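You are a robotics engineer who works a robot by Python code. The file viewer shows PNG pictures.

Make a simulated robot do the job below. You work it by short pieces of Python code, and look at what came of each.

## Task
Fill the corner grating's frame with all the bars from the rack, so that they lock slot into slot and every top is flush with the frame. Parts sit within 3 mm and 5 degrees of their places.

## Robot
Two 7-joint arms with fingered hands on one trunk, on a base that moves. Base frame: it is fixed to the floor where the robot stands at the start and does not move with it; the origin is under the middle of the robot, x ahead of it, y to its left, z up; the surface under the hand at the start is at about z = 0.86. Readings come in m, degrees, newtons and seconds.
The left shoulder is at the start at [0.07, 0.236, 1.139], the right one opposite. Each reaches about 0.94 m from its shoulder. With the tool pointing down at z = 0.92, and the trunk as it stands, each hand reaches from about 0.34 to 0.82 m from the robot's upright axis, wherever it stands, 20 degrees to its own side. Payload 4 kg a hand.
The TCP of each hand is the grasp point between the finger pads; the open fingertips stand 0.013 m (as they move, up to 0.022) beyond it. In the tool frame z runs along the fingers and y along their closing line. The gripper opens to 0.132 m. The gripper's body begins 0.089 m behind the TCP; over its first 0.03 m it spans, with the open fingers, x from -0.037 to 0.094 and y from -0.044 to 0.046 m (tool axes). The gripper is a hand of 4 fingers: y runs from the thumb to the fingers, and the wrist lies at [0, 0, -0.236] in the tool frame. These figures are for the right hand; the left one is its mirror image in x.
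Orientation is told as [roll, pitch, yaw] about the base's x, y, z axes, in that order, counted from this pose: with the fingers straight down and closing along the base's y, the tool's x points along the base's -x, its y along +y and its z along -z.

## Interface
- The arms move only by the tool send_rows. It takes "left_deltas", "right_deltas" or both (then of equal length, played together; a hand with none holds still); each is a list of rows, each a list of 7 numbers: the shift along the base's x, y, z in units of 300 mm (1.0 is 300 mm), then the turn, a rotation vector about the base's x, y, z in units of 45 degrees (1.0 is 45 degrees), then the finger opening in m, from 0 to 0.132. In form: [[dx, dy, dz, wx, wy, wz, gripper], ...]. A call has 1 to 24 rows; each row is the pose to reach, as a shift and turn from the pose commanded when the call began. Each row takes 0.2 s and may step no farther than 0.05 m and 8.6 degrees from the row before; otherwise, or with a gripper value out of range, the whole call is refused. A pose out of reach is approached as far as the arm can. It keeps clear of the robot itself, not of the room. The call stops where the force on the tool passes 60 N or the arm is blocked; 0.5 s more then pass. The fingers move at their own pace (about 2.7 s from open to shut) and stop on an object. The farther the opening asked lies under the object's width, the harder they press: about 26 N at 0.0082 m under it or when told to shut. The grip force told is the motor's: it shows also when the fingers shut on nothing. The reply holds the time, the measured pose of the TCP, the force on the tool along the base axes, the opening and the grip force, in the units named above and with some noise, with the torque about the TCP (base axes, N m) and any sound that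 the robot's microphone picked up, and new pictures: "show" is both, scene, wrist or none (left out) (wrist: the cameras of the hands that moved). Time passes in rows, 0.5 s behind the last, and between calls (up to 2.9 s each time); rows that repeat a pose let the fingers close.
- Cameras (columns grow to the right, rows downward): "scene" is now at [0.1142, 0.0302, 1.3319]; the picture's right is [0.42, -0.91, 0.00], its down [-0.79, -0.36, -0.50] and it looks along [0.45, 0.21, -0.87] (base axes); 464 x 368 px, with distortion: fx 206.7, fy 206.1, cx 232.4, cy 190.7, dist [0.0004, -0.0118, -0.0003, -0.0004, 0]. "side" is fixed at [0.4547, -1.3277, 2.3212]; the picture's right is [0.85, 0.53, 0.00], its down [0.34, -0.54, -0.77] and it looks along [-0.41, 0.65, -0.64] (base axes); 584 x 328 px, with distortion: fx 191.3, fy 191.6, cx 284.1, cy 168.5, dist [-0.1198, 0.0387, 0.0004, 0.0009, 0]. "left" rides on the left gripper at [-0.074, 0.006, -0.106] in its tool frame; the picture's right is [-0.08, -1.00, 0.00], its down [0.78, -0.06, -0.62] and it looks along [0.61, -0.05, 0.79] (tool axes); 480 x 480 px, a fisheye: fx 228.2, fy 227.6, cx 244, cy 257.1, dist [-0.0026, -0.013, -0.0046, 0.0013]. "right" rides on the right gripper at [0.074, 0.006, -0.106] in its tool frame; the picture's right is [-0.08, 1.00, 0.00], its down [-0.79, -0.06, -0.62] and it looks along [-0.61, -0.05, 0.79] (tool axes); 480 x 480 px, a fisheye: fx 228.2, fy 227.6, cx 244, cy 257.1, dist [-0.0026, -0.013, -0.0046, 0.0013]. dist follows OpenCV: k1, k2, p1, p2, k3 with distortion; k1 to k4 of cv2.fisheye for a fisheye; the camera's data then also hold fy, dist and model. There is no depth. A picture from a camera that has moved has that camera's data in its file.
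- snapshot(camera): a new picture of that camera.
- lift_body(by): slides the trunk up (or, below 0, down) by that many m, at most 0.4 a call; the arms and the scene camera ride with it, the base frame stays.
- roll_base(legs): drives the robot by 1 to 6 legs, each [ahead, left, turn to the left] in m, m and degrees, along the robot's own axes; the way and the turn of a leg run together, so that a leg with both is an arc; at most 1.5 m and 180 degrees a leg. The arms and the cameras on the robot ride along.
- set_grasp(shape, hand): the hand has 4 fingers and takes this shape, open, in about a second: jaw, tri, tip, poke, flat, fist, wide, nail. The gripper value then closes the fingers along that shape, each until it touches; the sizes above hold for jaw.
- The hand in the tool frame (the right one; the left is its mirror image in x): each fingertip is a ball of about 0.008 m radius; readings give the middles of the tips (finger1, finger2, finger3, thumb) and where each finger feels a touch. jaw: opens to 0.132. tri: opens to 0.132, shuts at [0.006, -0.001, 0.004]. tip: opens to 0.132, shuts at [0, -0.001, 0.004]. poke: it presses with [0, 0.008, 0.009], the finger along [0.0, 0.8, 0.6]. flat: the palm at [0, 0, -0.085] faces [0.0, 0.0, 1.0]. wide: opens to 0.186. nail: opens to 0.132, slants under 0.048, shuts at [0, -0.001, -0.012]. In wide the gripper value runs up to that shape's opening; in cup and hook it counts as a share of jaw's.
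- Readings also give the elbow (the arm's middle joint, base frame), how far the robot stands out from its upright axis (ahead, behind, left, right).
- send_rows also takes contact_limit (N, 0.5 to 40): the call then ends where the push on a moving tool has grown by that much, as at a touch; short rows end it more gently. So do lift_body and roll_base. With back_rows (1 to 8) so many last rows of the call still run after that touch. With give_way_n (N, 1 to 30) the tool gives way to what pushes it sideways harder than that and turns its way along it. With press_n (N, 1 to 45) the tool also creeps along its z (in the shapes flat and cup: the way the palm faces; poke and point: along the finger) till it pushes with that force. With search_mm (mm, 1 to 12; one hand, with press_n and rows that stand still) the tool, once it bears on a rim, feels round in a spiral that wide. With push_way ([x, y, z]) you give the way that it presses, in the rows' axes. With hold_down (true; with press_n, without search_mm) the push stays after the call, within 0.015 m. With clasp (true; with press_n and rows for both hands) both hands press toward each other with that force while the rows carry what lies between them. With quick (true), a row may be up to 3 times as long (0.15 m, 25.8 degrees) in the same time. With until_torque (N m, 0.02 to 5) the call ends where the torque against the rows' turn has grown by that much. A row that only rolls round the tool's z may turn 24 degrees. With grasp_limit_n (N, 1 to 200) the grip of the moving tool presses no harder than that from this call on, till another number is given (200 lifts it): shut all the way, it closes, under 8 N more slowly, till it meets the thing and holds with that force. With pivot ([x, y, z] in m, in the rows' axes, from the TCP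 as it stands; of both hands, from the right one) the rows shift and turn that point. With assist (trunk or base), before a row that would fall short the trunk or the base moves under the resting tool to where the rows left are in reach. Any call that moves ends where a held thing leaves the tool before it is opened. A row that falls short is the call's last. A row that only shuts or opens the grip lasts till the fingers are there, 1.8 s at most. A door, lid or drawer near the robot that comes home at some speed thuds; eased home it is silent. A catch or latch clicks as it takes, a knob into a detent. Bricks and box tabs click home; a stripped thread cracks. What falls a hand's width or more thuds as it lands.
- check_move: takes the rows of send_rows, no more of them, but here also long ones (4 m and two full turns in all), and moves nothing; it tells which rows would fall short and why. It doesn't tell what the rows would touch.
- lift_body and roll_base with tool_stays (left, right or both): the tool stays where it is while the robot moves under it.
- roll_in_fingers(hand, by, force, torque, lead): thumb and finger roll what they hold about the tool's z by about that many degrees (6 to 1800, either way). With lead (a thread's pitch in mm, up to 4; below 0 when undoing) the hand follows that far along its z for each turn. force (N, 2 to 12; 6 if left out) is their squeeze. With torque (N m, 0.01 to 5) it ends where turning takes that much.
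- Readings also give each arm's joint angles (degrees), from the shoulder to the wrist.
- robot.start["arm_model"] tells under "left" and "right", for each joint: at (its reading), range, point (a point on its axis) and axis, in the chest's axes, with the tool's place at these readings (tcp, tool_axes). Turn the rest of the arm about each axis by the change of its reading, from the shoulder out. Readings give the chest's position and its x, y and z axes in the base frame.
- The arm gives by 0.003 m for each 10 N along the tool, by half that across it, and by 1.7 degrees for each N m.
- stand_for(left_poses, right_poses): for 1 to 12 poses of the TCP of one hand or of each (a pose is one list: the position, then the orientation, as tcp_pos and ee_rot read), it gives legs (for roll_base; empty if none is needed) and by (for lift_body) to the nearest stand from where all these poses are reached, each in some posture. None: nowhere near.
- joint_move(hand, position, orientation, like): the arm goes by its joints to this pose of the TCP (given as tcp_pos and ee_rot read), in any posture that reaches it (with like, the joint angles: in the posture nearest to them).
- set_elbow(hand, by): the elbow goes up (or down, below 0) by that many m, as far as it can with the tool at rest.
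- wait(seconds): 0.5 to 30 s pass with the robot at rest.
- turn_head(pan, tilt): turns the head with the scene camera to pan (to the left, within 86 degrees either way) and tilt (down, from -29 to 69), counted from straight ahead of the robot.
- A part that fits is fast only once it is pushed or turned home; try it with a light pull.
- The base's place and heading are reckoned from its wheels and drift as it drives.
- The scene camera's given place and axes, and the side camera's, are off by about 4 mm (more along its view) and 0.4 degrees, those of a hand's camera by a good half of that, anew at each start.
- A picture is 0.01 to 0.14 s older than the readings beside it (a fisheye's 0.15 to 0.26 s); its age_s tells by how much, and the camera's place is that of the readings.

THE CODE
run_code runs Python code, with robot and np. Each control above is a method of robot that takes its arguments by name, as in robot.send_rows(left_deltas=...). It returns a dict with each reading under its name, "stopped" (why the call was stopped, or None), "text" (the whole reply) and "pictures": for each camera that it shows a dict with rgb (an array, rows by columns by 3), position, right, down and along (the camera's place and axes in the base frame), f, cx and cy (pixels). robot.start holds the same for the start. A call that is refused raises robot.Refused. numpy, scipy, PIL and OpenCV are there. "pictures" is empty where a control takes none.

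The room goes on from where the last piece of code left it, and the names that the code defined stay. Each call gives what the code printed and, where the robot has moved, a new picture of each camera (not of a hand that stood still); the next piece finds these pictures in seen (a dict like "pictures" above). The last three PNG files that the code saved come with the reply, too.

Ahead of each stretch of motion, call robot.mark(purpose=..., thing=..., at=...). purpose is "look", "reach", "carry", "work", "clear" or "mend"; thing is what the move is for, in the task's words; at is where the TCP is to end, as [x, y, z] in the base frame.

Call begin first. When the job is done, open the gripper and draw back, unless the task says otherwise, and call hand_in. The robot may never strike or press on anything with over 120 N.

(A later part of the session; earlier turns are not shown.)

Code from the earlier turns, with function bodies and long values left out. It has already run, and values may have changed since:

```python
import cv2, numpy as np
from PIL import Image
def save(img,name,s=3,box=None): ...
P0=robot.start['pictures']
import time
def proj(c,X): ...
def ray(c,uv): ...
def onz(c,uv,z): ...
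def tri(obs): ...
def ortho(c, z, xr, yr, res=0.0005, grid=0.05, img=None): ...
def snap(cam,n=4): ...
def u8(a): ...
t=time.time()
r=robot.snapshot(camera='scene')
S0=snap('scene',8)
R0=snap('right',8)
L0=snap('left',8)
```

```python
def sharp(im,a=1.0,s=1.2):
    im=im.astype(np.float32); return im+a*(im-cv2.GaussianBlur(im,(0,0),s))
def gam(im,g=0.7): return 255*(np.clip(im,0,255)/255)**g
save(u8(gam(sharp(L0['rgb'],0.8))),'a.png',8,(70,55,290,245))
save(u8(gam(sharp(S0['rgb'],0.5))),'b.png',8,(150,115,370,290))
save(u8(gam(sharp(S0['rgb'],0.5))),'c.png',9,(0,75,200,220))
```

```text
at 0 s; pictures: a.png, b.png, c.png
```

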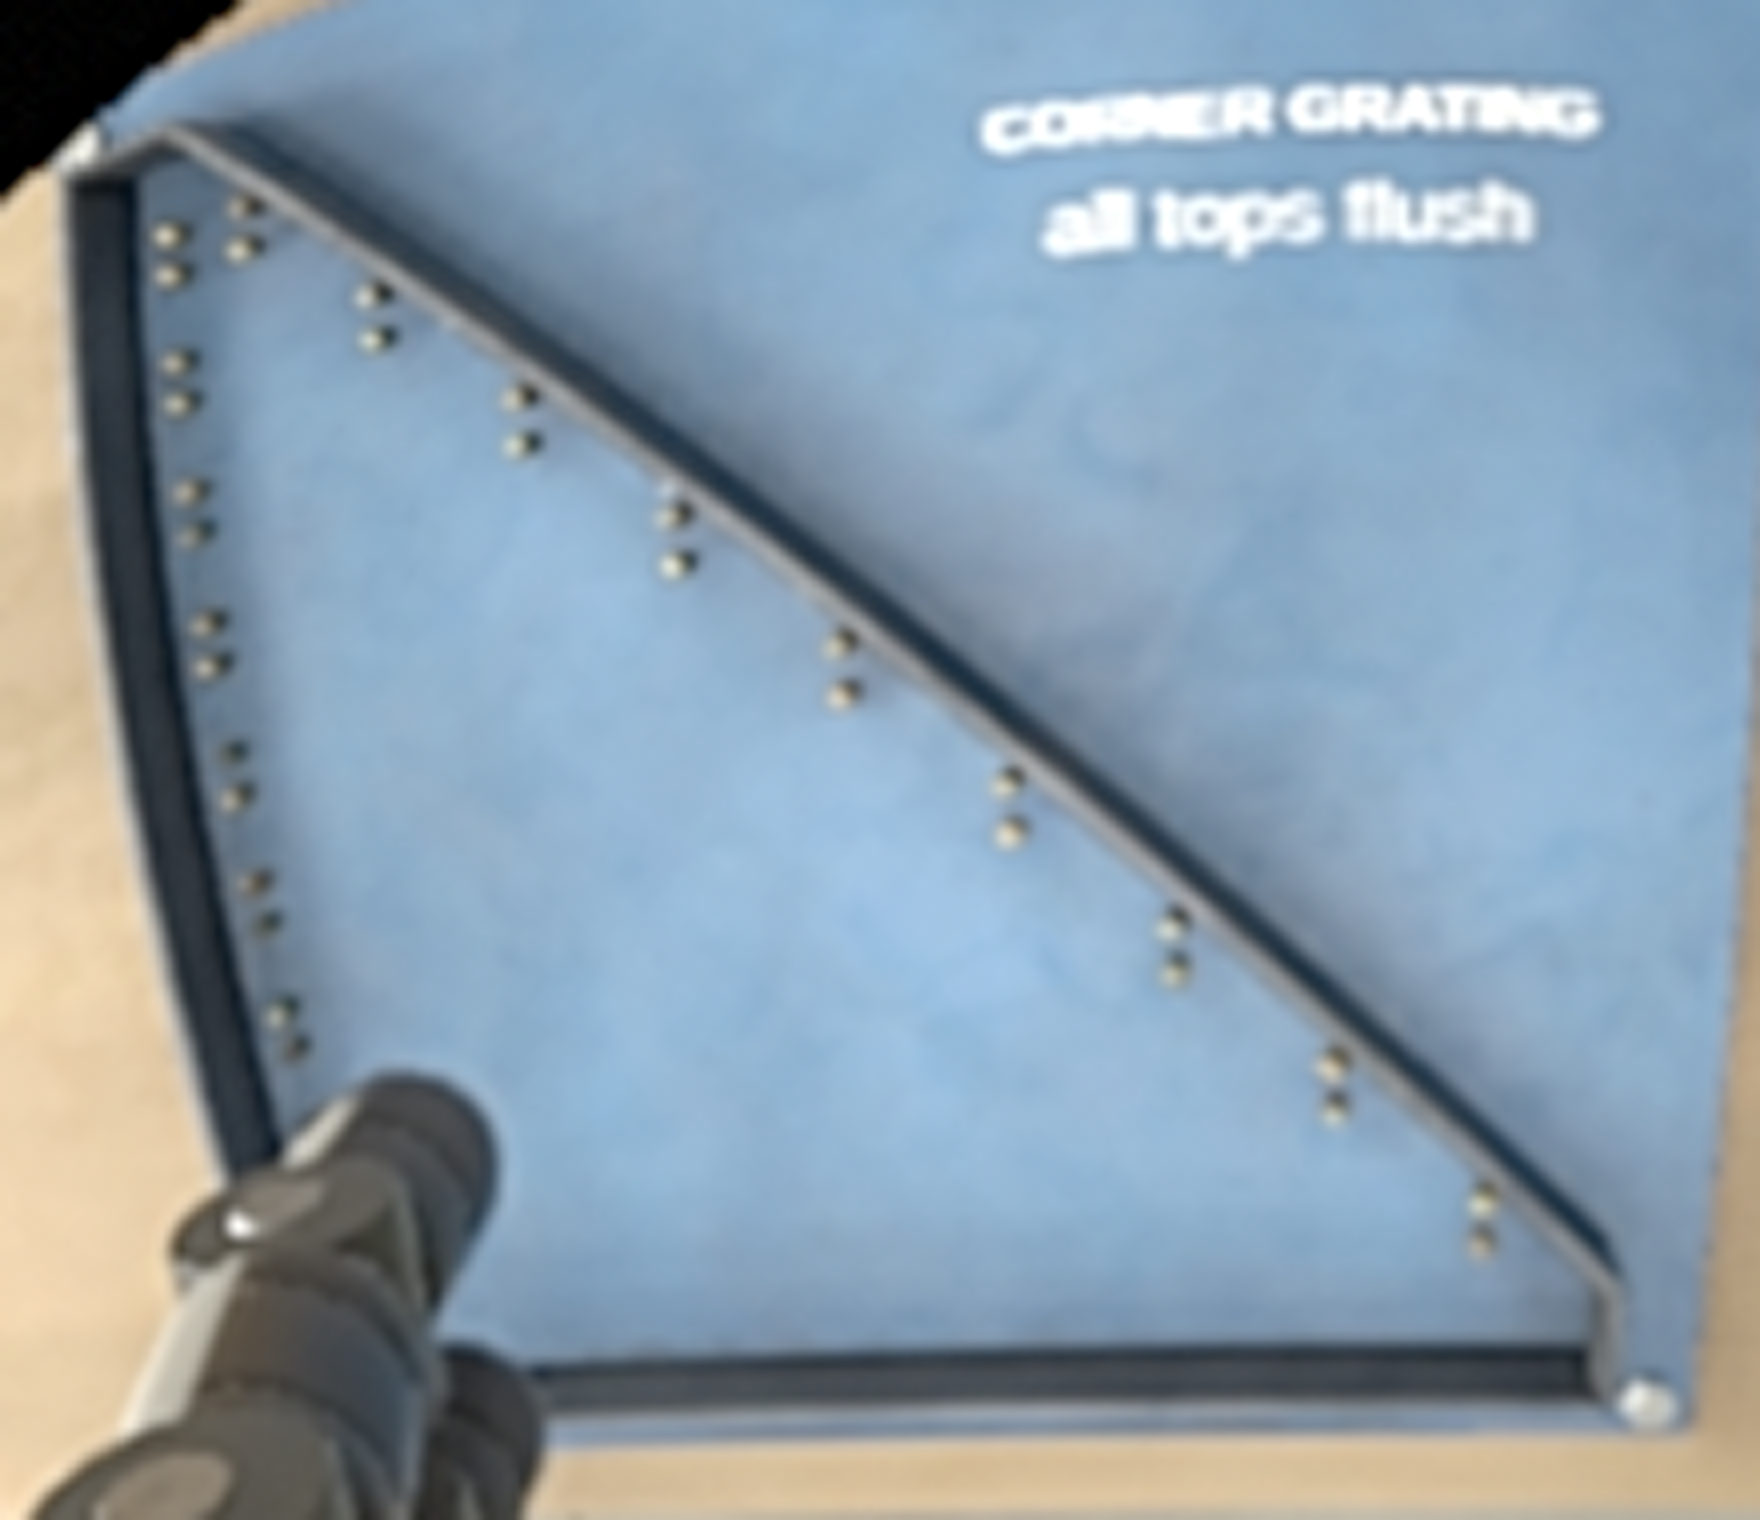

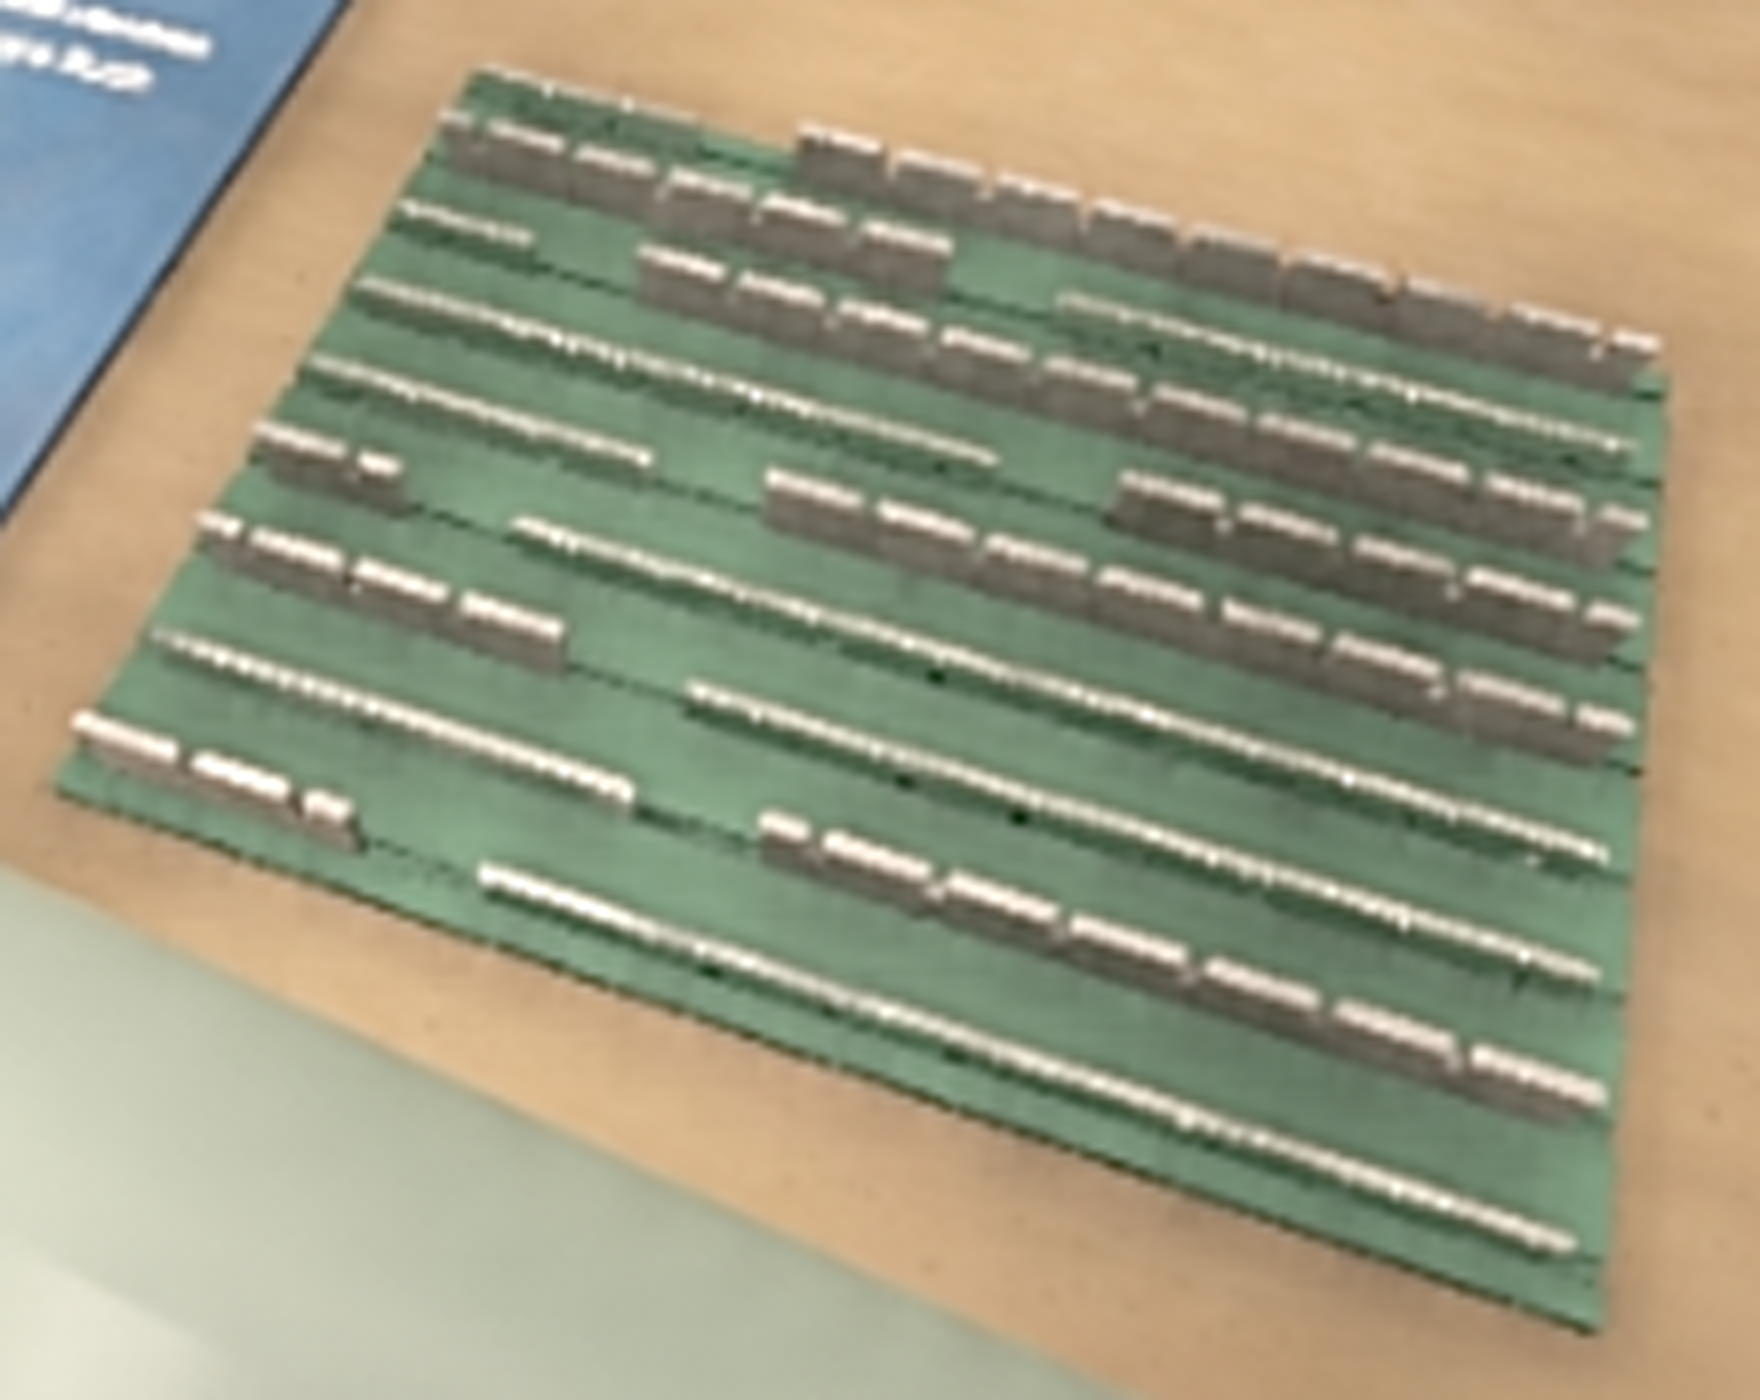

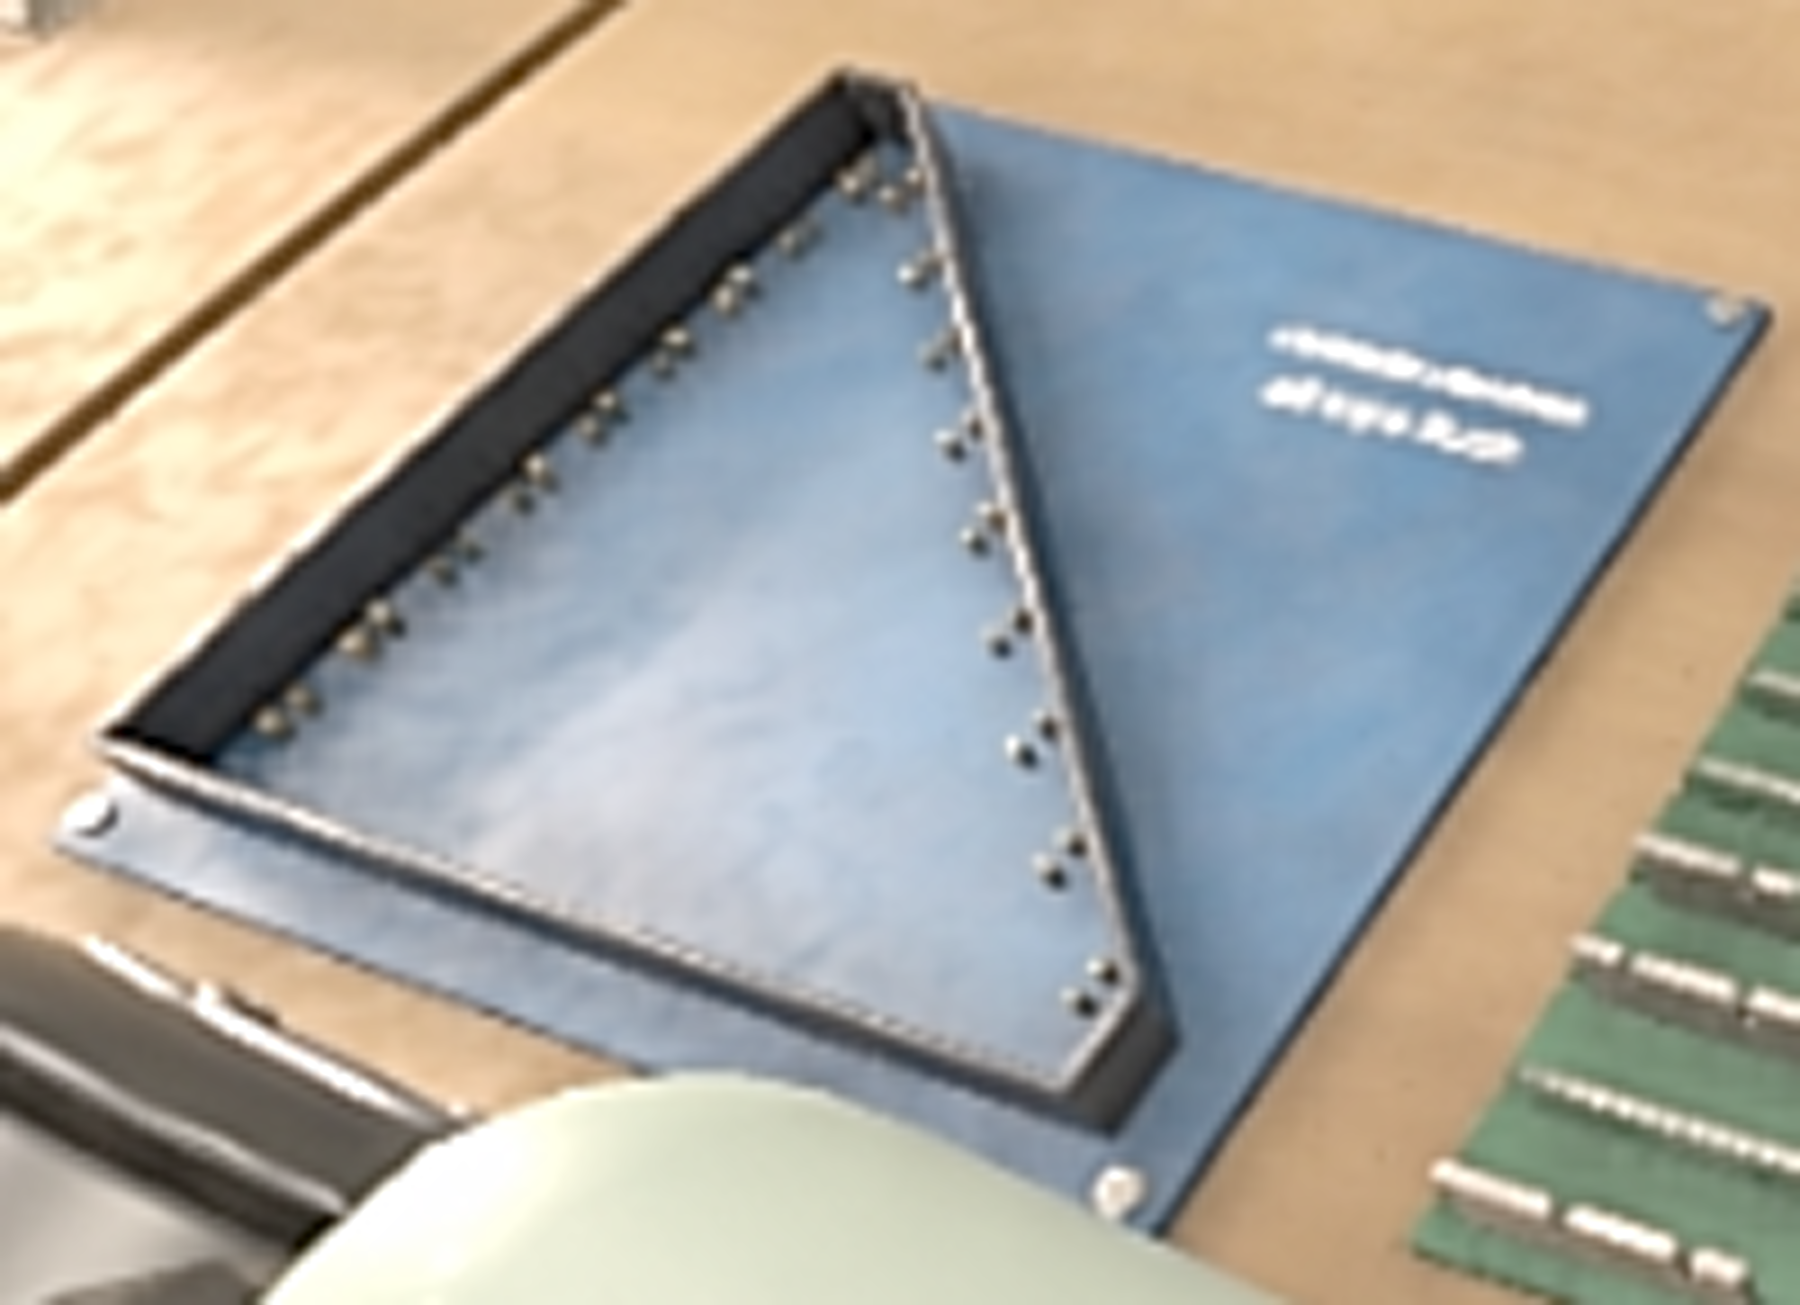

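```python
def px(pts,org,s): return (np.array(pts,float)+0.5)/s-0.5+np.array(org)
Lh=px([(243,205),(240,248),(372,293),(374,338),(517,396),(519,443),(673,514),(675,564),(839,643),(842,694),(1006,782),(1010,832),(1172,922),(1174,971),(1332,1064),(1334,1108),(1483,1202),(1481,1242)],(70,55),8)
Ll=px([(168,234),(170,274),(176,362),(177,402),(188,492),(194,532),(205,623),(207,665),(232,752),(234,797),(254,882),(264,920),(281,1014),(292,1044)],(70,55),8)
a=np.radians(4.6); V=np.array([np.cos(a),np.sin(a),0]); U=np.array([-np.sin(a),np.cos(a),0])
def tv(X): X=np.asarray(X); return np.stack([X@V,X@U,X[...,2]],-1)
np.set_printoptions(precision=4,suppress=True,linewidth=160)
print(tv(onz(L0,Lh,0.868)));print(tv(onz(L0,Ll,0.868)))
# frame top corners
Lc=px([(70,180),(178,135),(1612,1285),(1605,1405),(1648,1403)],(70,55),8)
Sc=px([(843,72),(905,92),(1132,985),(1063,1085),(1116,1185)],(0,75),9)
for l,s in zip(Lc,Sc):
    X,e=tri([(L0,l),(S0,s)]);print('frame',X,tv(X),e)
print(tv(onz(S0,px([(95,738)],(0,75),9),0.89)))
# pin
X,e=tri([(L0,Lh[-1]),(S0,px([(1078,998)],(0,75),9)[0])]);print('pin',X,e)
X,e=tri([(L0,Lh[-3]),(S0,px([(1048,868)],(0,75),9)[0])]);print('pin',X,e)
# bars: ends in S (b.png), R (right.png), L (left.png)
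def ob(s=None,r=None,l=None):
    o=[]
    if s:o.append((S0,px([s],(150,115),8)[0]))
    if r:o.append((R0,px([r],(80,30),4)[0]))
    if l:o.append((L0,px([l],(50,20),4)[0]))
    X,e=tri(o); print(X,tv(X),e)
ob((75,718),(1108,148),(1092,823)); ob((352,805),(915,133),(1242,828))
ob((254,430),(1128,382),(1128,612)); ob((400,468),(1022,381),(1232,621))
ob((198,518),(1124,303),(1116,686)); ob((563,628),(852,299),(1332,707))
ob((760,820),(652,234),(1418,780)); ob((1604,1095),(140,380),(1630,812))
print('cross')
ob((155,632),(1106,226),(1099,747)); ob((632,795),(748,224),(1356,767))
ob((310,360),(1118,457),(1135,525)); ob((652,460),(865,465),(1356,564))
ob((514,520),(932,380),(1287,624)); ob((1608,855),(192,521),(1652,711))
print('rack')
ob((57,790),(1108,128),(1053,820)); ob((1600,1330),(118,293),(1605,852))
```

```text
[[0.5817 0.6789 0.868 ]
 [0.5702 0.6803 0.868 ]
 [0.5463 0.6436 0.868 ]
 [0.5346 0.6439 0.868 ]
 [0.5107 0.6079 0.868 ]
 [0.4992 0.6084 0.868 ]
 [0.475  0.5725 0.868 ]
 [0.4632 0.5731 0.868 ]
 [0.4396 0.5367 0.868 ]
 [0.4277 0.5371 0.868 ]
 [0.4039 0.5016 0.868 ]
 [0.3921 0.5016 0.868 ]
 [0.3689 0.4663 0.868 ]
 [0.3571 0.4665 0.868 ]
 [0.3333 0.431  0.868 ]
 [0.3221 0.4308 0.868 ]
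 [0.2975 0.3954 0.868 ]
 [0.2867 0.3957 0.868 ]]
[[0.5821 0.7021 0.868 ]
 [0.5707 0.702  0.868 ]
 [0.546  0.7018 0.868 ]
 [0.5352 0.7025 0.868 ]
 [0.5104 0.7018 0.868 ]
 [0.4995 0.7014 0.868 ]
 [0.4751 0.7017 0.868 ]
 [0.4641 0.7031 0.868 ]
 [0.4399 0.6998 0.868 ]
 [0.4282 0.7018 0.868 ]
 [0.4047 0.7008 0.868 ]
 [0.3941 0.7002 0.868 ]
 [0.368  0.7016 0.868 ]
 [0.3592 0.7004 0.868 ]]
frame [0.5428 0.7634 0.8916] [0.6023 0.7174 0.8916] [array([-0.76,  0.93]), array([0.7 , 0.04])]
frame [0.5432 0.7304 0.8917] [0.6001 0.6845 0.8917] [array([-1.16,  1.41]), array([ 1.04, -0.02])]
frame [0.2531 0.3883 0.8872] [0.2834 0.3668 0.8872] [array([-0.74,  0.78]), array([ 0.86, -0.16])]
frame [0.2196 0.3852 0.8866] [0.2498 0.3663 0.8866] [array([-0.67,  0.72]), array([ 0.86, -0.15])]
frame [0.2064 0.3697 0.8623] [0.2354 0.352  0.8623] [array([-0.75,  0.8 ]), array([ 0.99, -0.21])]
[[0.2473 0.7229 0.89  ]]
pin [0.2501 0.4184 0.8641] [array([-0.79,  0.84]), array([ 0.93, -0.16])]
pin [0.2833 0.4567 0.8651] [array([-0.87,  0.95]), array([ 0.97, -0.14])]
[0.2417 0.2778 0.882 ] [0.2632 0.2575 0.882 ] [array([1.94, 0.45]), array([ 2.3 , -0.75]), array([-0.12, -0.44])]
[0.2502 0.1887 0.8822] [0.2646 0.168  0.8822] [array([1.29, 0.77]), array([ 2.56, -0.61]), array([ 0.47, -0.59])]
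[0.3556 0.2867 0.8818] [0.3774 0.2572 0.8818] [array([1.16, 0.41]), array([ 2.09, -1.45]), array([ 0.56, -1.38])]
[0.3613 0.2334 0.8834] [0.3789 0.2037 0.8834] [array([1.38, 0.54]), array([ 2.5 , -1.27]), array([ 0.53, -1.03])]
[0.3179 0.284  0.8818] [0.3397 0.2576 0.8818] [array([1.43, 0.52]), array([ 2.33, -1.13]), array([ 0.37, -1.07])]
[0.329  0.1586 0.8825] [0.3406 0.1317 0.8825] [array([1.22, 0.82]), array([ 2.86, -1.1 ]), array([ 0.85, -0.9 ])]
[0.2974 0.0783 0.8806] [0.3027 0.0542 0.8806] [array([1.48, 0.33]), array([ 2.44, -1.53]), array([ 0.43, -0.65])]
[ 0.3164 -0.158   0.8794] [ 0.3027 -0.1829  0.8794] [array([0.32, 0.84]), array([ 1.7 , -1.95]), array([ 1.34, -0.73])]
cross
[0.2804 0.2799 0.8708] [0.3019 0.2565 0.8708] [array([1.27, 0.41]), array([ 1.97, -1.01]), array([ 0.28, -0.93])]
[0.2932 0.1182 0.8692] [0.3017 0.0943 0.8692] [array([1.36, 0.35]), array([ 2.36, -1.64]), array([ 0.52, -0.89])]
[0.3946 0.289  0.8728] [0.4165 0.2564 0.8728] [array([1.44, 0.48]), array([ 2.28, -1.17]), array([ 0.34, -1.  ])]
[0.4049 0.1637 0.8729] [0.4167 0.1307 0.8729] [array([0.95, 0.48]), array([ 2.12, -1.43]), array([ 0.82, -1.01])]
[0.3644 0.1949 0.8723] [0.3788 0.165  0.8723] [array([1.08, 0.55]), array([ 2.36, -1.43]), array([ 0.81, -1.16])]
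[ 0.3927 -0.1513  0.8695] [ 0.3793 -0.1823  0.8695] [array([-0.08,  1.05]), array([ 1.83, -2.49]), array([ 1.96, -0.93])]
rack
[0.2258 0.288  0.8547] [0.2481 0.269  0.8547] [array([ 0.4 , -0.11]), array([ 0.23, -0.43]), array([-0.13, -0.19])]
[ 0.2669 -0.1789  0.8553] [ 0.2517 -0.1997  0.8553] [array([ 1.48, -0.44]), array([ 0.74, -0.91]), array([-0.26, -0.09])]
at 0 s; pictures: none, as the robot has not moved
```

```python
from scipy.spatial.transform import Rotation as Rot
from scipy.optimize import least_squares
AM=robot.start['arm_model']
R0T=np.diag([-1.,1,-1])
def Rof(rpy): return Rot.from_euler('xyz',rpy,degrees=True).as_matrix()@R0T
def rpyof(R): return Rot.from_matrix(R@R0T.T).as_euler('xyz',degrees=True)
def rodr(a,t):
    K=np.array([[0,-a[2],a[1]],[a[2],0,-a[0]],[-a[1],a[0],0]]); return np.eye(3)+np.sin(t)*K+(1-np.cos(t))*K@K
def fk(h,q,full=False):
    m=AM[h]; R=np.eye(3); t=np.zeros(3); pts=[];axs=[]
    for i in range(7):
        p=np.array(m['point'][i]); a=np.array(m['axis'][i]); a=a/np.linalg.norm(a)
        pts.append(R@p+t); axs.append(R@a)
        Ri=rodr(a,np.radians(q[i]-m['at'][i]))
        t=t+R@(p-Ri@p); R=R@Ri
    P=R@np.array(m['tcp'])+t; RR=R@np.array(m['tool_axes']).T
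    return (P,RR,np.array(pts),np.array(axs)) if full else (P,RR)
def ik(h,P,R,q0,wreg=1e-4,marg=0):
    rg=np.array(AM[h]['range']); lo=rg[:,0]+marg; hi=rg[:,1]-marg
    q0=np.clip(q0,lo+1e-3,hi-1e-3)
    def f(q):
        p,r=fk(h,q); return np.r_[p-P,0.2*Rot.from_matrix(r@R.T).as_rotvec(),wreg*np.radians(q-q0)]
    def J(q):
        p,r,pts,ax=fk(h,q,True)
        return np.r_[np.cross(ax,p-pts).T,0.2*ax.T,wreg*np.eye(7)]*np.pi/180
    s=least_squares(f,q0,jac=J,bounds=(lo,hi),max_nfev=60)
    return s.x,np.linalg.norm(s.fun[:6])
rng=np.random.default_rng(0)
rg=np.array(AM['left']['range'])
for P in [(0.3,0.15,-0.25),(0.55,-0.1,-0.25),(0.55,0.3,-0.25),(0.5,0.6,-0.25),(0.32,0.45,-0.25)]:
    print(P)
    sol=[]
    for i in range(25):
        q,e=ik('left',np.array(P),Rof([0,0,90]),rng.uniform(rg[:,0],rg[:,1]))
        if e<1e-3: sol.append(q)
    for q in sorted(sol,key=lambda q:q[0])[::2]: print('  ',np.round(q),fk('left',q,True)[2][3].round(2))
def pose(v,u,z,yaw): p=v*V+u*U; return [float(p[0]),float(p[1]),z,0,0,yaw]
PS=[pose(0.264,0.213,0.875,94.6),pose(0.302,-0.065,0.875,94.6),pose(0.57,-0.03,0.875,94.6),pose(0.53,-0.085,0.875,94.6),pose(0.57,0.21,0.875,94.6),pose(0.576,0.69,0.88,94.6),pose(0.292,0.545,0.88,94.6),pose(0.42,0.676,0.88,4.6),pose(0.28,0.39,0.88,4.6)]
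print(robot.stand_for(left_poses=PS)['text'])
print(robot.stand_for(right_poses=PS)['text'])
```

```text
(0.3, 0.15, -0.25)
(0.55, -0.1, -0.25)
   [ 104.  -10. -102.   60.  -84.   20.  -20.] [0.39 0.14 0.08]
   [ 104.  -10. -103.   61.  -84.   20.  -19.] [0.39 0.14 0.08]
   [ 105.  -10. -103.   61.  -83.   20.  -19.] [0.39 0.14 0.08]
   [ 116.  -13. -121.   69.  -63.   37.   -7.] [0.37 0.13 0.13]
(0.55, 0.3, -0.25)
   [-47. 146.  32. 100. -54.  29. -33.] [0.3  0.41 0.18]
   [-47. 147.  31. 100. -53.  29. -32.] [0.3  0.41 0.19]
   [ 111.   46. -111.   94.  -83.   14.  -43.] [0.32 0.46 0.09]
   [ 124.   40. -133.   97.  -68.   23.  -38.] [0.31 0.44 0.14]
   [125. -23. 134.  99.  58.  28.  19.] [0.35 0.12 0.17]
   [131. -18. 144. 101.  45.  32.  13.] [0.34 0.15 0.2 ]
(0.5, 0.6, -0.25)
   [-39. 147. -23.  84. -12.  47. -48.] [0.27 0.43 0.2 ]
   [-38. 132.   1.  79. -51.  39. -72.] [0.23 0.49 0.16]
   [-38. 134.  -3.  80. -46.  41. -68.] [0.24 0.48 0.17]
   [104.  12.  99.  69.  84.  18.  10.] [0.39 0.34 0.08]
   [109.  12. 105.  71.  78.  23.   7.] [0.39 0.34 0.1 ]
   [124.  17. 126.  79.  49.  40. -10.] [0.35 0.36 0.17]
   [ 124.   64. -133.   69.  -84.   18.  -90.] [0.22 0.54 0.08]
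   [133.  22. 139.  83.  25.  46. -25.] [0.31 0.38 0.2 ]
(0.32, 0.45, -0.25)
   [ -6. 147. -28. 134. -27.  21. -46.] [0.12 0.43 0.28]
   [ -1. 138. -24. 134. -40.  20. -48.] [0.1  0.48 0.25]
   [ 11. 119. -19. 132. -66.  16. -52.] [0.07 0.54 0.16]
   [116. -13. 101. 132.  69.  16. -29.] [0.38 0.18 0.15]
legs: [[0.15, 0.075, 0.0]]
by: 0.3
legs: [[0.15, 0.525, 0.0], [0.0, 0.0, 15.0]]
by: 0.3
at 0 s; pictures: scene, side
```

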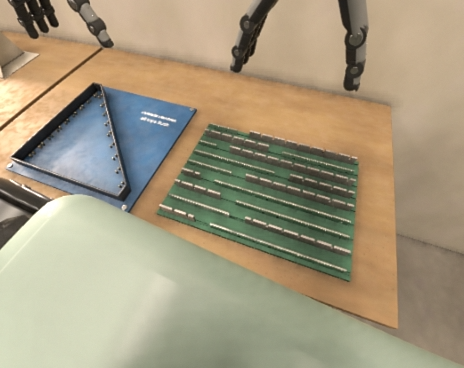

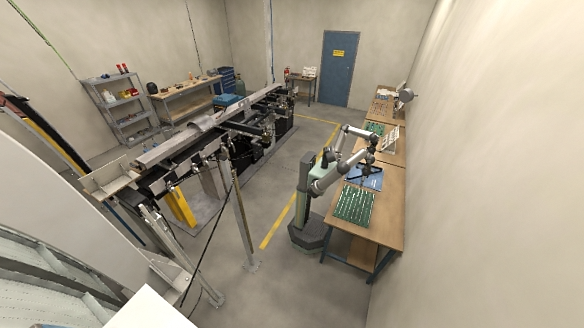

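```python
for cz in (0.15,0.3):
  for P in [(0.35,0.1,-0.25-cz),(0.55,-0.1,-0.25-cz),(0.55,0.3,-0.25-cz),(0.5,0.6,-0.25-cz),(0.3,0.45,-0.25-cz)]:
    print(P)
    sol=[]
    for i in range(30):
        q,e=ik('left',np.array(P),Rof([0,0,90]),rng.uniform(rg[:,0],rg[:,1]))
        if e<1e-3: sol.append(q)
    for q in sorted(sol,key=lambda q:q[0])[::max(1,len(sol)//7)]: print('  ',np.round(q),fk('left',q,True)[2][3].round(2))
print(fk('left',np.zeros(7),True))
```

```text
(0.35, 0.1, -0.4)
   [ 81.  29. -99. 127. -84. -14.   7.] [ 0.38  0.38 -0.05]
   [ 81.  29. -99. 127. -84. -14.   7.] [ 0.38  0.38 -0.05]
   [ 81.  29. -99. 127. -84. -14.   7.] [ 0.38  0.38 -0.05]
   [ 81.  29. -99. 127. -84. -14.   7.] [ 0.38  0.38 -0.05]
   [ 81.  29. -99. 127. -84. -14.   7.] [ 0.38  0.38 -0.05]
   [ 81.  29. -99. 127. -84. -14.   7.] [ 0.38  0.38 -0.05]
   [  85.   29. -104.  127.  -80.  -13.    8.] [ 0.39  0.37 -0.03]
   [  92.   27. -111.  128.  -73.  -11.    9.] [ 0.39  0.36 -0.  ]
   [  94.   26. -113.  128.  -71.  -10.    9.] [0.39 0.36 0.01]
   [ 122.    3. -147.  130.  -29.   -3.   18.] [0.38 0.23 0.16]
(0.55, -0.1, -0.4)
   [  34.  -19.  -35.   71.   18. -110. -158.] [ 0.27  0.1  -0.25]
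   [  42.  -18.  -48.   62.   58. -114.  172.] [ 0.3   0.1  -0.23]
   [  42.  -18.  -48.   62.   58. -114.  172.] [ 0.3   0.1  -0.23]
   [  43.  -18.  -50.   60.   64. -115.  167.] [ 0.3   0.1  -0.22]
   [ 81. -12. -92.  49. -84.  -7. -29.] [ 0.4   0.13 -0.05]
   [ 84. -12. -99.  52. -80.   1. -26.] [ 0.4   0.13 -0.04]
   [  91.  -13. -113.   57.  -71.   13.  -19.] [ 0.4   0.13 -0.01]
   [ 104.  -19. -138.   66.  -44.   32.    2.] [0.39 0.1  0.06]
(0.55, 0.3, -0.4)
   [  86.   46. -100.   88.  -77.   -2.  -48.] [ 0.33  0.46 -0.02]
   [  91.   45. -108.   89.  -73.    1.  -46.] [ 0.33  0.46 -0.  ]
   [  97.   44. -117.   90.  -68.    5.  -44.] [0.34 0.45 0.02]
   [105. -23. 132.  93.  54.  12.  21.] [0.39 0.12 0.07]
   [105. -23. 132.  93.  54.  12.  21.] [0.39 0.12 0.07]
   [108. -21. 136.  94.  50.  14.  19.] [0.39 0.13 0.08]
   [113. -15. 147.  95.  38.  18.  13.] [0.39 0.16 0.11]
(0.5, 0.6, -0.4)
   [-65. 122.  24.  71. -50.  25. -75.] [0.26 0.52 0.06]
   [-59. 136.  -6.  77. -19.  35. -53.] [0.3  0.48 0.1 ]
   [  26.   29.   17.   73.   44. -115.  109.] [ 0.23  0.41 -0.25]
   [  27.   23.   32.   77.    9. -112.  134.] [ 0.23  0.38 -0.27]
   [ 68.  66. -71.  59. -84.  -7. -99.] [ 0.23  0.54 -0.05]
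   [ 88.  14. 106.  63.  76.   5.  13.] [ 0.4   0.34 -0.02]
   [106.  21. 134.  73.  44.  28. -10.] [0.38 0.38 0.07]
(0.3, 0.45, -0.4)
   [-39. 143. -28. 130.  -7.  -1. -45.] [0.26 0.46 0.19]
   [-38. 142. -28. 130.  -8.  -1. -45.] [0.25 0.46 0.19]
   [-35. 137. -26. 129. -14.  -1. -47.] [0.23 0.48 0.19]
   [ -6. 105. -25. 128. -55.  -6. -57.] [0.1  0.57 0.08]
   [  8. 100. -35. 128. -63.  -8. -58.] [0.09 0.58 0.05]
   [ 13.  99. -39. 127. -64.  -8. -58.] [0.08 0.58 0.04]
   [ 28.  97. -52. 127. -68.  -9. -59.] [0.08 0.58 0.02]
   [ 43.  96. -65. 127. -70. -10. -59.] [0.07 0.58 0.01]
   [ 78.  95. -97. 127. -74. -11. -60.] [ 0.07  0.58 -0.  ]
   [111.   2. 128. 128.  46.  -4. -31.] [0.4  0.27 0.11]
   [ 116.   97. -132.  126.  -79.  -12.  -61.] [ 0.06  0.58 -0.03]
   [123.  13. 138. 129.  28.  -2. -36.] [0.36 0.33 0.16]
   [134.  27. 147. 130.   8.  -1. -41.] [0.3  0.4  0.19]
(0.35, 0.1, -0.55)
   [ -12.    4.  -22.  113.   -6. -100. -151.] [ 0.02  0.25 -0.34]
   [ -12.  -14.    0.  109.  -64. -105. -120.] [ 0.03  0.15 -0.34]
   [  -7.   12.  -37.  112.   30. -101. -172.] [ 0.05  0.29 -0.34]
   [  13.   21.  -65.  106.   84. -111.  162.] [ 0.16  0.33 -0.32]
   [ 55.  30. -93. 107. -78. -35. -16.] [ 0.33  0.38 -0.18]
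   [  65.   28. -107.  108.  -69.  -29.  -12.] [ 0.36  0.37 -0.14]
   [  70.   26. -114.  109.  -64.  -27.   -9.] [ 0.37  0.36 -0.12]
   [  79.   21. -125.  110.  -55.  -22.   -5.] [ 0.39  0.33 -0.08]
(0.55, -0.1, -0.55)
   [  37.  -17.  -28.   44.  -37.  -83. -111.] [ 0.29  0.12 -0.24]
   [  40.  -17.  -30.   40.  -45.  -80. -103.] [ 0.3   0.12 -0.23]
   [ 44. -17. -34.  35. -53. -74. -92.] [ 0.32  0.12 -0.21]
   [ 55. -18. -52.  22. -64. -54. -75.] [ 0.34  0.1  -0.17]
   [ 55. -18. -52.  22. -64. -53. -75.] [ 0.34  0.1  -0.17]
   [ 57. -19. -56.  20. -65. -49. -73.] [ 0.34  0.1  -0.16]
   [ 57. -19. -57.  19. -65. -47. -72.] [ 0.35  0.09 -0.16]
   [ 58. -20. -60.  18. -66. -44. -71.] [ 0.35  0.09 -0.15]
   [ 59. -20. -62.  17. -66. -42. -70.] [ 0.35  0.09 -0.15]
   [ 62. -23. -71.  12. -67. -33. -67.] [ 0.34  0.07 -0.14]
   [  73.  -23. -130.   32.  -58.   18.  -24.] [ 0.36  0.08 -0.11]
   [  73.  -23. -130.   32.  -58.   18.  -24.] [ 0.36  0.08 -0.11]
   [  73.  -23. -130.   32.  -58.   18.  -24.] [ 0.36  0.08 -0.11]
(0.55, 0.3, -0.55)
   [ 16.   2.   7.  80.   2. -97. 171.] [ 0.19  0.25 -0.32]
   [ 18.   4.  -1.  78.  35. -97. 145.] [ 0.2   0.26 -0.32]
   [  20.    1.   18.   76.  -46.  -97. -152.] [ 0.21  0.25 -0.32]
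   [ 41.  32. -41.  63. -84. -42. -79.] [ 0.29  0.4  -0.21]
   [ 47. -21.  54.  64.  84. -42.  63.] [ 0.32  0.13 -0.21]
   [ 58.  39. -78.  68. -72. -19. -66.] [ 0.32  0.43 -0.15]
   [ 69.  39. -99.  71. -64.  -8. -59.] [ 0.34  0.43 -0.11]
   [  85.   33. -131.   76.  -46.    6.  -44.] [ 0.37  0.4  -0.05]
   [ 89. -15. 140.  77.  40.   9.  24.] [ 0.41  0.16 -0.03]
   [ 90. -14. 143.  77.  38.  10.  21.] [ 0.41  0.17 -0.02]
(0.5, 0.6, -0.55)
   [ 25.  22.  38.  56. -25. -89. 161.] [ 0.22  0.38 -0.27]
   [ 29.  19.  32.  53.  35. -87. 109.] [ 0.25  0.36 -0.27]
   [ 36.  18.  35.  45.  55. -81.  87.] [ 0.28  0.36 -0.24]
   [ 46.  18.  48.  36.  68. -65.  68.] [ 0.32  0.36 -0.21]
   [  50.   51.  -58.   34.  -70.  -12. -116.] [ 0.26  0.49 -0.14]
   [  62.   54.  -93.   42.  -61.    8. -100.] [ 0.27  0.5  -0.11]
   [  80.   52. -135.   51.  -41.   24.  -77.] [ 0.29  0.5  -0.06]
   [  84.   50. -147.   54.  -32.   28.  -69.] [ 0.3   0.49 -0.05]
(0.3, 0.45, -0.55)
   [ -15.   19.    8.  105.   84. -111.   93.] [ 0.02  0.35 -0.32]
   [ -15.   19.    8.  105.   84. -111.   93.] [ 0.02  0.35 -0.32]
   [ -15.   19.    8.  105.   84. -111.   93.] [ 0.02  0.35 -0.32]
   [ -13.   -1.   30.  111.   32. -101.  119.] [ 0.02  0.25 -0.34]
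   [ 17.  81. -58. 109. -53. -20. -72.] [ 0.11  0.57 -0.07]
   [ 51.  82. -97. 110. -48. -18. -70.] [ 0.13  0.57 -0.05]
   [ 60. -14. 104. 106.  77. -34.  -2.] [ 0.36  0.18 -0.18]
   [  83.   80. -133.  110.  -42.  -16.  -67.] [ 0.15  0.57 -0.03]
   [  87.   79. -138.  110.  -41.  -16.  -66.] [ 0.15  0.57 -0.03]
   [ 94.  13. 147. 111.  33. -14. -24.] [ 0.4   0.33 -0.  ]
(array([ 0.0695,  0.2352, -0.9416]), array([[ 0.0002,  1.    ,  0.002 ],
       [ 1.    , -0.0002,  0.0016],
       [ 0.0016,  0.002 , -1.    ]]), array([[ 0.0674,  0.1603,  0.0007],
       [ 0.0674,  0.2336,  0.0008],
       [ 0.0676,  0.2339, -0.1034],
       [ 0.0996,  0.2343, -0.3465],
       [ 0.0688,  0.2348, -0.6267],
       [ 0.069 ,  0.2349, -0.7052],
       [ 0.0691,  0.2349, -0.7602]]), array([[ 0.    , -1.    , -0.0017],
       [ 1.    , -0.    ,  0.0023],
       [-0.0023, -0.0017,  1.    ],
       [-0.0001, -1.    , -0.0016],
       [ 1.    , -0.0001,  0.0022],
       [-0.0002, -1.    , -0.0016],
       [-0.002 , -0.0016,  1.    ]]))
at 0 s; pictures: none, as the robot has not moved
```

```python
from scipy.optimize import minimize
def margin(q,h='left'):
    rg=np.array(AM[h]['range']); return np.minimum(q-rg[:,0],rg[:,1]-q)[:6]
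def best_q(P,R,q0,h='left'):
    rg=np.array(AM[h]['range']).copy(); rg[6]=[-400,400]
    def f(q):
        p,r=fk(h,q); m=np.maximum(margin(q,h)+3,0.5)
        return np.r_[30*(p-P),6*Rot.from_matrix(r@R.T).as_rotvec(),0.3/m]
    s=least_squares(f,np.clip(q0,rg[:,0]+.1,rg[:,1]-.1),bounds=(rg[:,0],rg[:,1]),max_nfev=40,x_scale=20)
    p,r=fk(h,s.x)
    return s.x,np.linalg.norm(p-P)+0.2*np.linalg.norm(Rot.from_matrix(r@R.T).as_rotvec())
KP=[(0.264,0.213),(0.264,-0.03),(0.302,-0.065),(0.572,-0.03),(0.533,-0.085),(0.572,0.21),(0.576,0.69),(0.292,0.545),(0.42,0.676),(0.28,0.39)]
qB=np.array([70,35,-105,85,-65,-10,-40.])
for lift in (0.15,0.22,0.3):
  for (bx,by,hd) in [(0,0,0),(0,0.06,0),(0,0.12,0),(-0.04,0.1,0),(0,0.16,-15)]:
    out=[]
    Rz=Rot.from_euler('z',hd,degrees=True).as_matrix()
    for v,u in KP:
        P=Rz.T@(v*V+u*U+np.array([0,0,0.88])-np.array([bx,by,1.138+lift]))
        q,e=best_q(P,Rz.T@Rof([0,0,94.6]),qB)
        out.append('%3d/%d'%(margin(q).min(),margin(q).argmin()+1) if e<0.002 else ' X%2d '%(e*1000))
    print(lift,bx,by,hd,' '.join(out))
```

```text
0.15 0 0 0  X26   16/4  19/2  22/5  19/2  21/5  X11   26/5  13/5   6/4
0.15 0 0.06 0  X19   13/2  11/2  16/2  10/2  21/5  17/5  18/4  11/5   0/4
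0.15 0 0.12 0   0/4   6/2   4/2   5/2  X 5   22/5  17/5  10/4  12/5  X18 
0.15 -0.04 0.1 0   4/4  10/2   8/2   2/2  X11   19/5  17/5  18/4  13/5   3/4
0.15 0 0.16 -15  X25   12/2  11/2  21/5  14/2  21/5  11/5   2/4  26/5  X63 
0.22 0 0 0   5/4  20/5  19/2  19/5  18/2  21/5  X17   34/4  23/5  14/4
0.22 0 0.06 0   6/4  13/2  12/2  14/2   8/2  22/5  15/3  25/4  23/5   9/4
0.22 0 0.12 0   9/4   7/2   5/2   1/2  X 9   21/5  23/5  18/4  22/5   6/4
0.22 -0.04 0.1 0  13/4  11/2   8/2  X 6   X22   21/5  11/3  25/4  22/5  12/4
0.22 0 0.16 -15   5/4  12/2  11/2  21/2  12/2  23/5  23/5  10/4  41/5   0/4
0.3 0 0 0  18/4  20/5  20/5  20/2  15/2  26/5  X39   44/4  33/5  26/4
0.3 0 0.06 0  19/4  16/2  13/2   7/2   5/2  26/5  X 5   36/4  33/5  21/4
0.3 0 0.12 0  21/5   9/2   6/2  X16   X 9   24/5  28/4  29/4  33/5  19/4
0.3 -0.04 0.1 0  21/5  12/2   9/2  X26   X15   24/5  X 9   35/4  31/5  24/4
0.3 0 0.16 -15  19/4  14/2  12/2  15/2   4/2  26/5  34/5  22/4  50/4  13/4
at 0 s; pictures: none, as the robot has not moved
```

```python
for lift in (0.25,0.3):
  for (bx,by,hd) in [(0,0.08,-8),(0,0.10,-15),(0,0.13,-15),(-0.03,0.14,-20),(-0.03,0.17,-25),(-0.03,0.2,-35),(-0.06,0.2,-35),(-0.06,0.24,-45)]:
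    out=[]
    Rz=Rot.from_euler('z',hd,degrees=True).as_matrix()
    for v,u in KP:
        P=Rz.T@(v*V+u*U+np.array([0,0,0.88])-np.array([bx,by,1.138+lift]))
        q,e=best_q(P,Rz.T@Rof([0,0,94.6]),qB)
        out.append('%3d/%d'%(margin(q).min(),margin(q).argmin()+1) if e<0.002 else ' X%2d '%(e*1000))
    print(lift,bx,by,hd,' '.join(out))
D0=snap('side',4)
save(u8(gam(D0['rgb'])),'a.png',8,(270,110,430,310))
save(u8(gam(R0['rgb'],0.6)),'b.png',6,(130,0,330,80))
```

```text
0.25 0 0.08 -8   8/4  17/2  16/2  20/5  15/2  24/5  28/5  25/4  37/5   9/4
0.25 0 0.1 -15   6/4  19/2  19/2  22/5  20/5  24/5  29/5  21/4  46/2   7/4
0.25 0 0.13 -15   8/4  16/2  15/2  22/5  17/2  24/5  28/5  18/4  45/5   5/4
0.25 -0.03 0.14 -20   8/4  21/5  20/2  20/5  21/2  24/5  29/5  19/4  44/2   6/4
0.25 -0.03 0.17 -25   8/4  21/5  21/2  21/5  20/5  24/5  35/5  15/4  40/2   4/4
0.25 -0.03 0.2 -35   6/4  23/5  22/5  24/5  22/5  24/5  47/3  14/4  38/2   2/4
0.25 -0.06 0.2 -35   8/4  23/5  23/5  23/5  23/5  24/5  50/2  15/4  36/3   4/4
0.25 -0.06 0.24 -45   7/4  21/5  24/5  24/5  22/5  24/5  33/3  14/4  29/3   2/4
0.3 0 0.08 -8  17/4  18/2  17/2  20/2  13/2  26/5  24/4  31/4  42/5  17/4
0.3 0 0.1 -15  15/4  20/5  20/2  24/5  20/2  27/5  36/5  28/4  53/2  15/4
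0.3 0 0.13 -15  16/4  17/2  16/2  22/2  14/2  26/5  34/5  25/4  52/2  14/4
0.3 -0.03 0.14 -20  17/4  21/5  21/2  23/5  17/2  27/5  37/5  26/4  51/2  14/4
0.3 -0.03 0.17 -25  17/4  21/5  21/5  23/5  19/2  27/5  42/5  23/4  46/3  13/4
0.3 -0.03 0.2 -35  15/4  22/5  22/5  25/5  24/5  28/5  54/2  22/4  42/3  11/4
0.3 -0.06 0.2 -35  17/4  22/5  23/5  24/5  24/5  28/5  57/5  23/4  42/3  12/4
0.3 -0.06 0.24 -45  16/4  22/5  23/5  26/5  25/5  29/5  53/2  21/4  36/3  11/4
at 0 s; pictures: a.png, b.png
```

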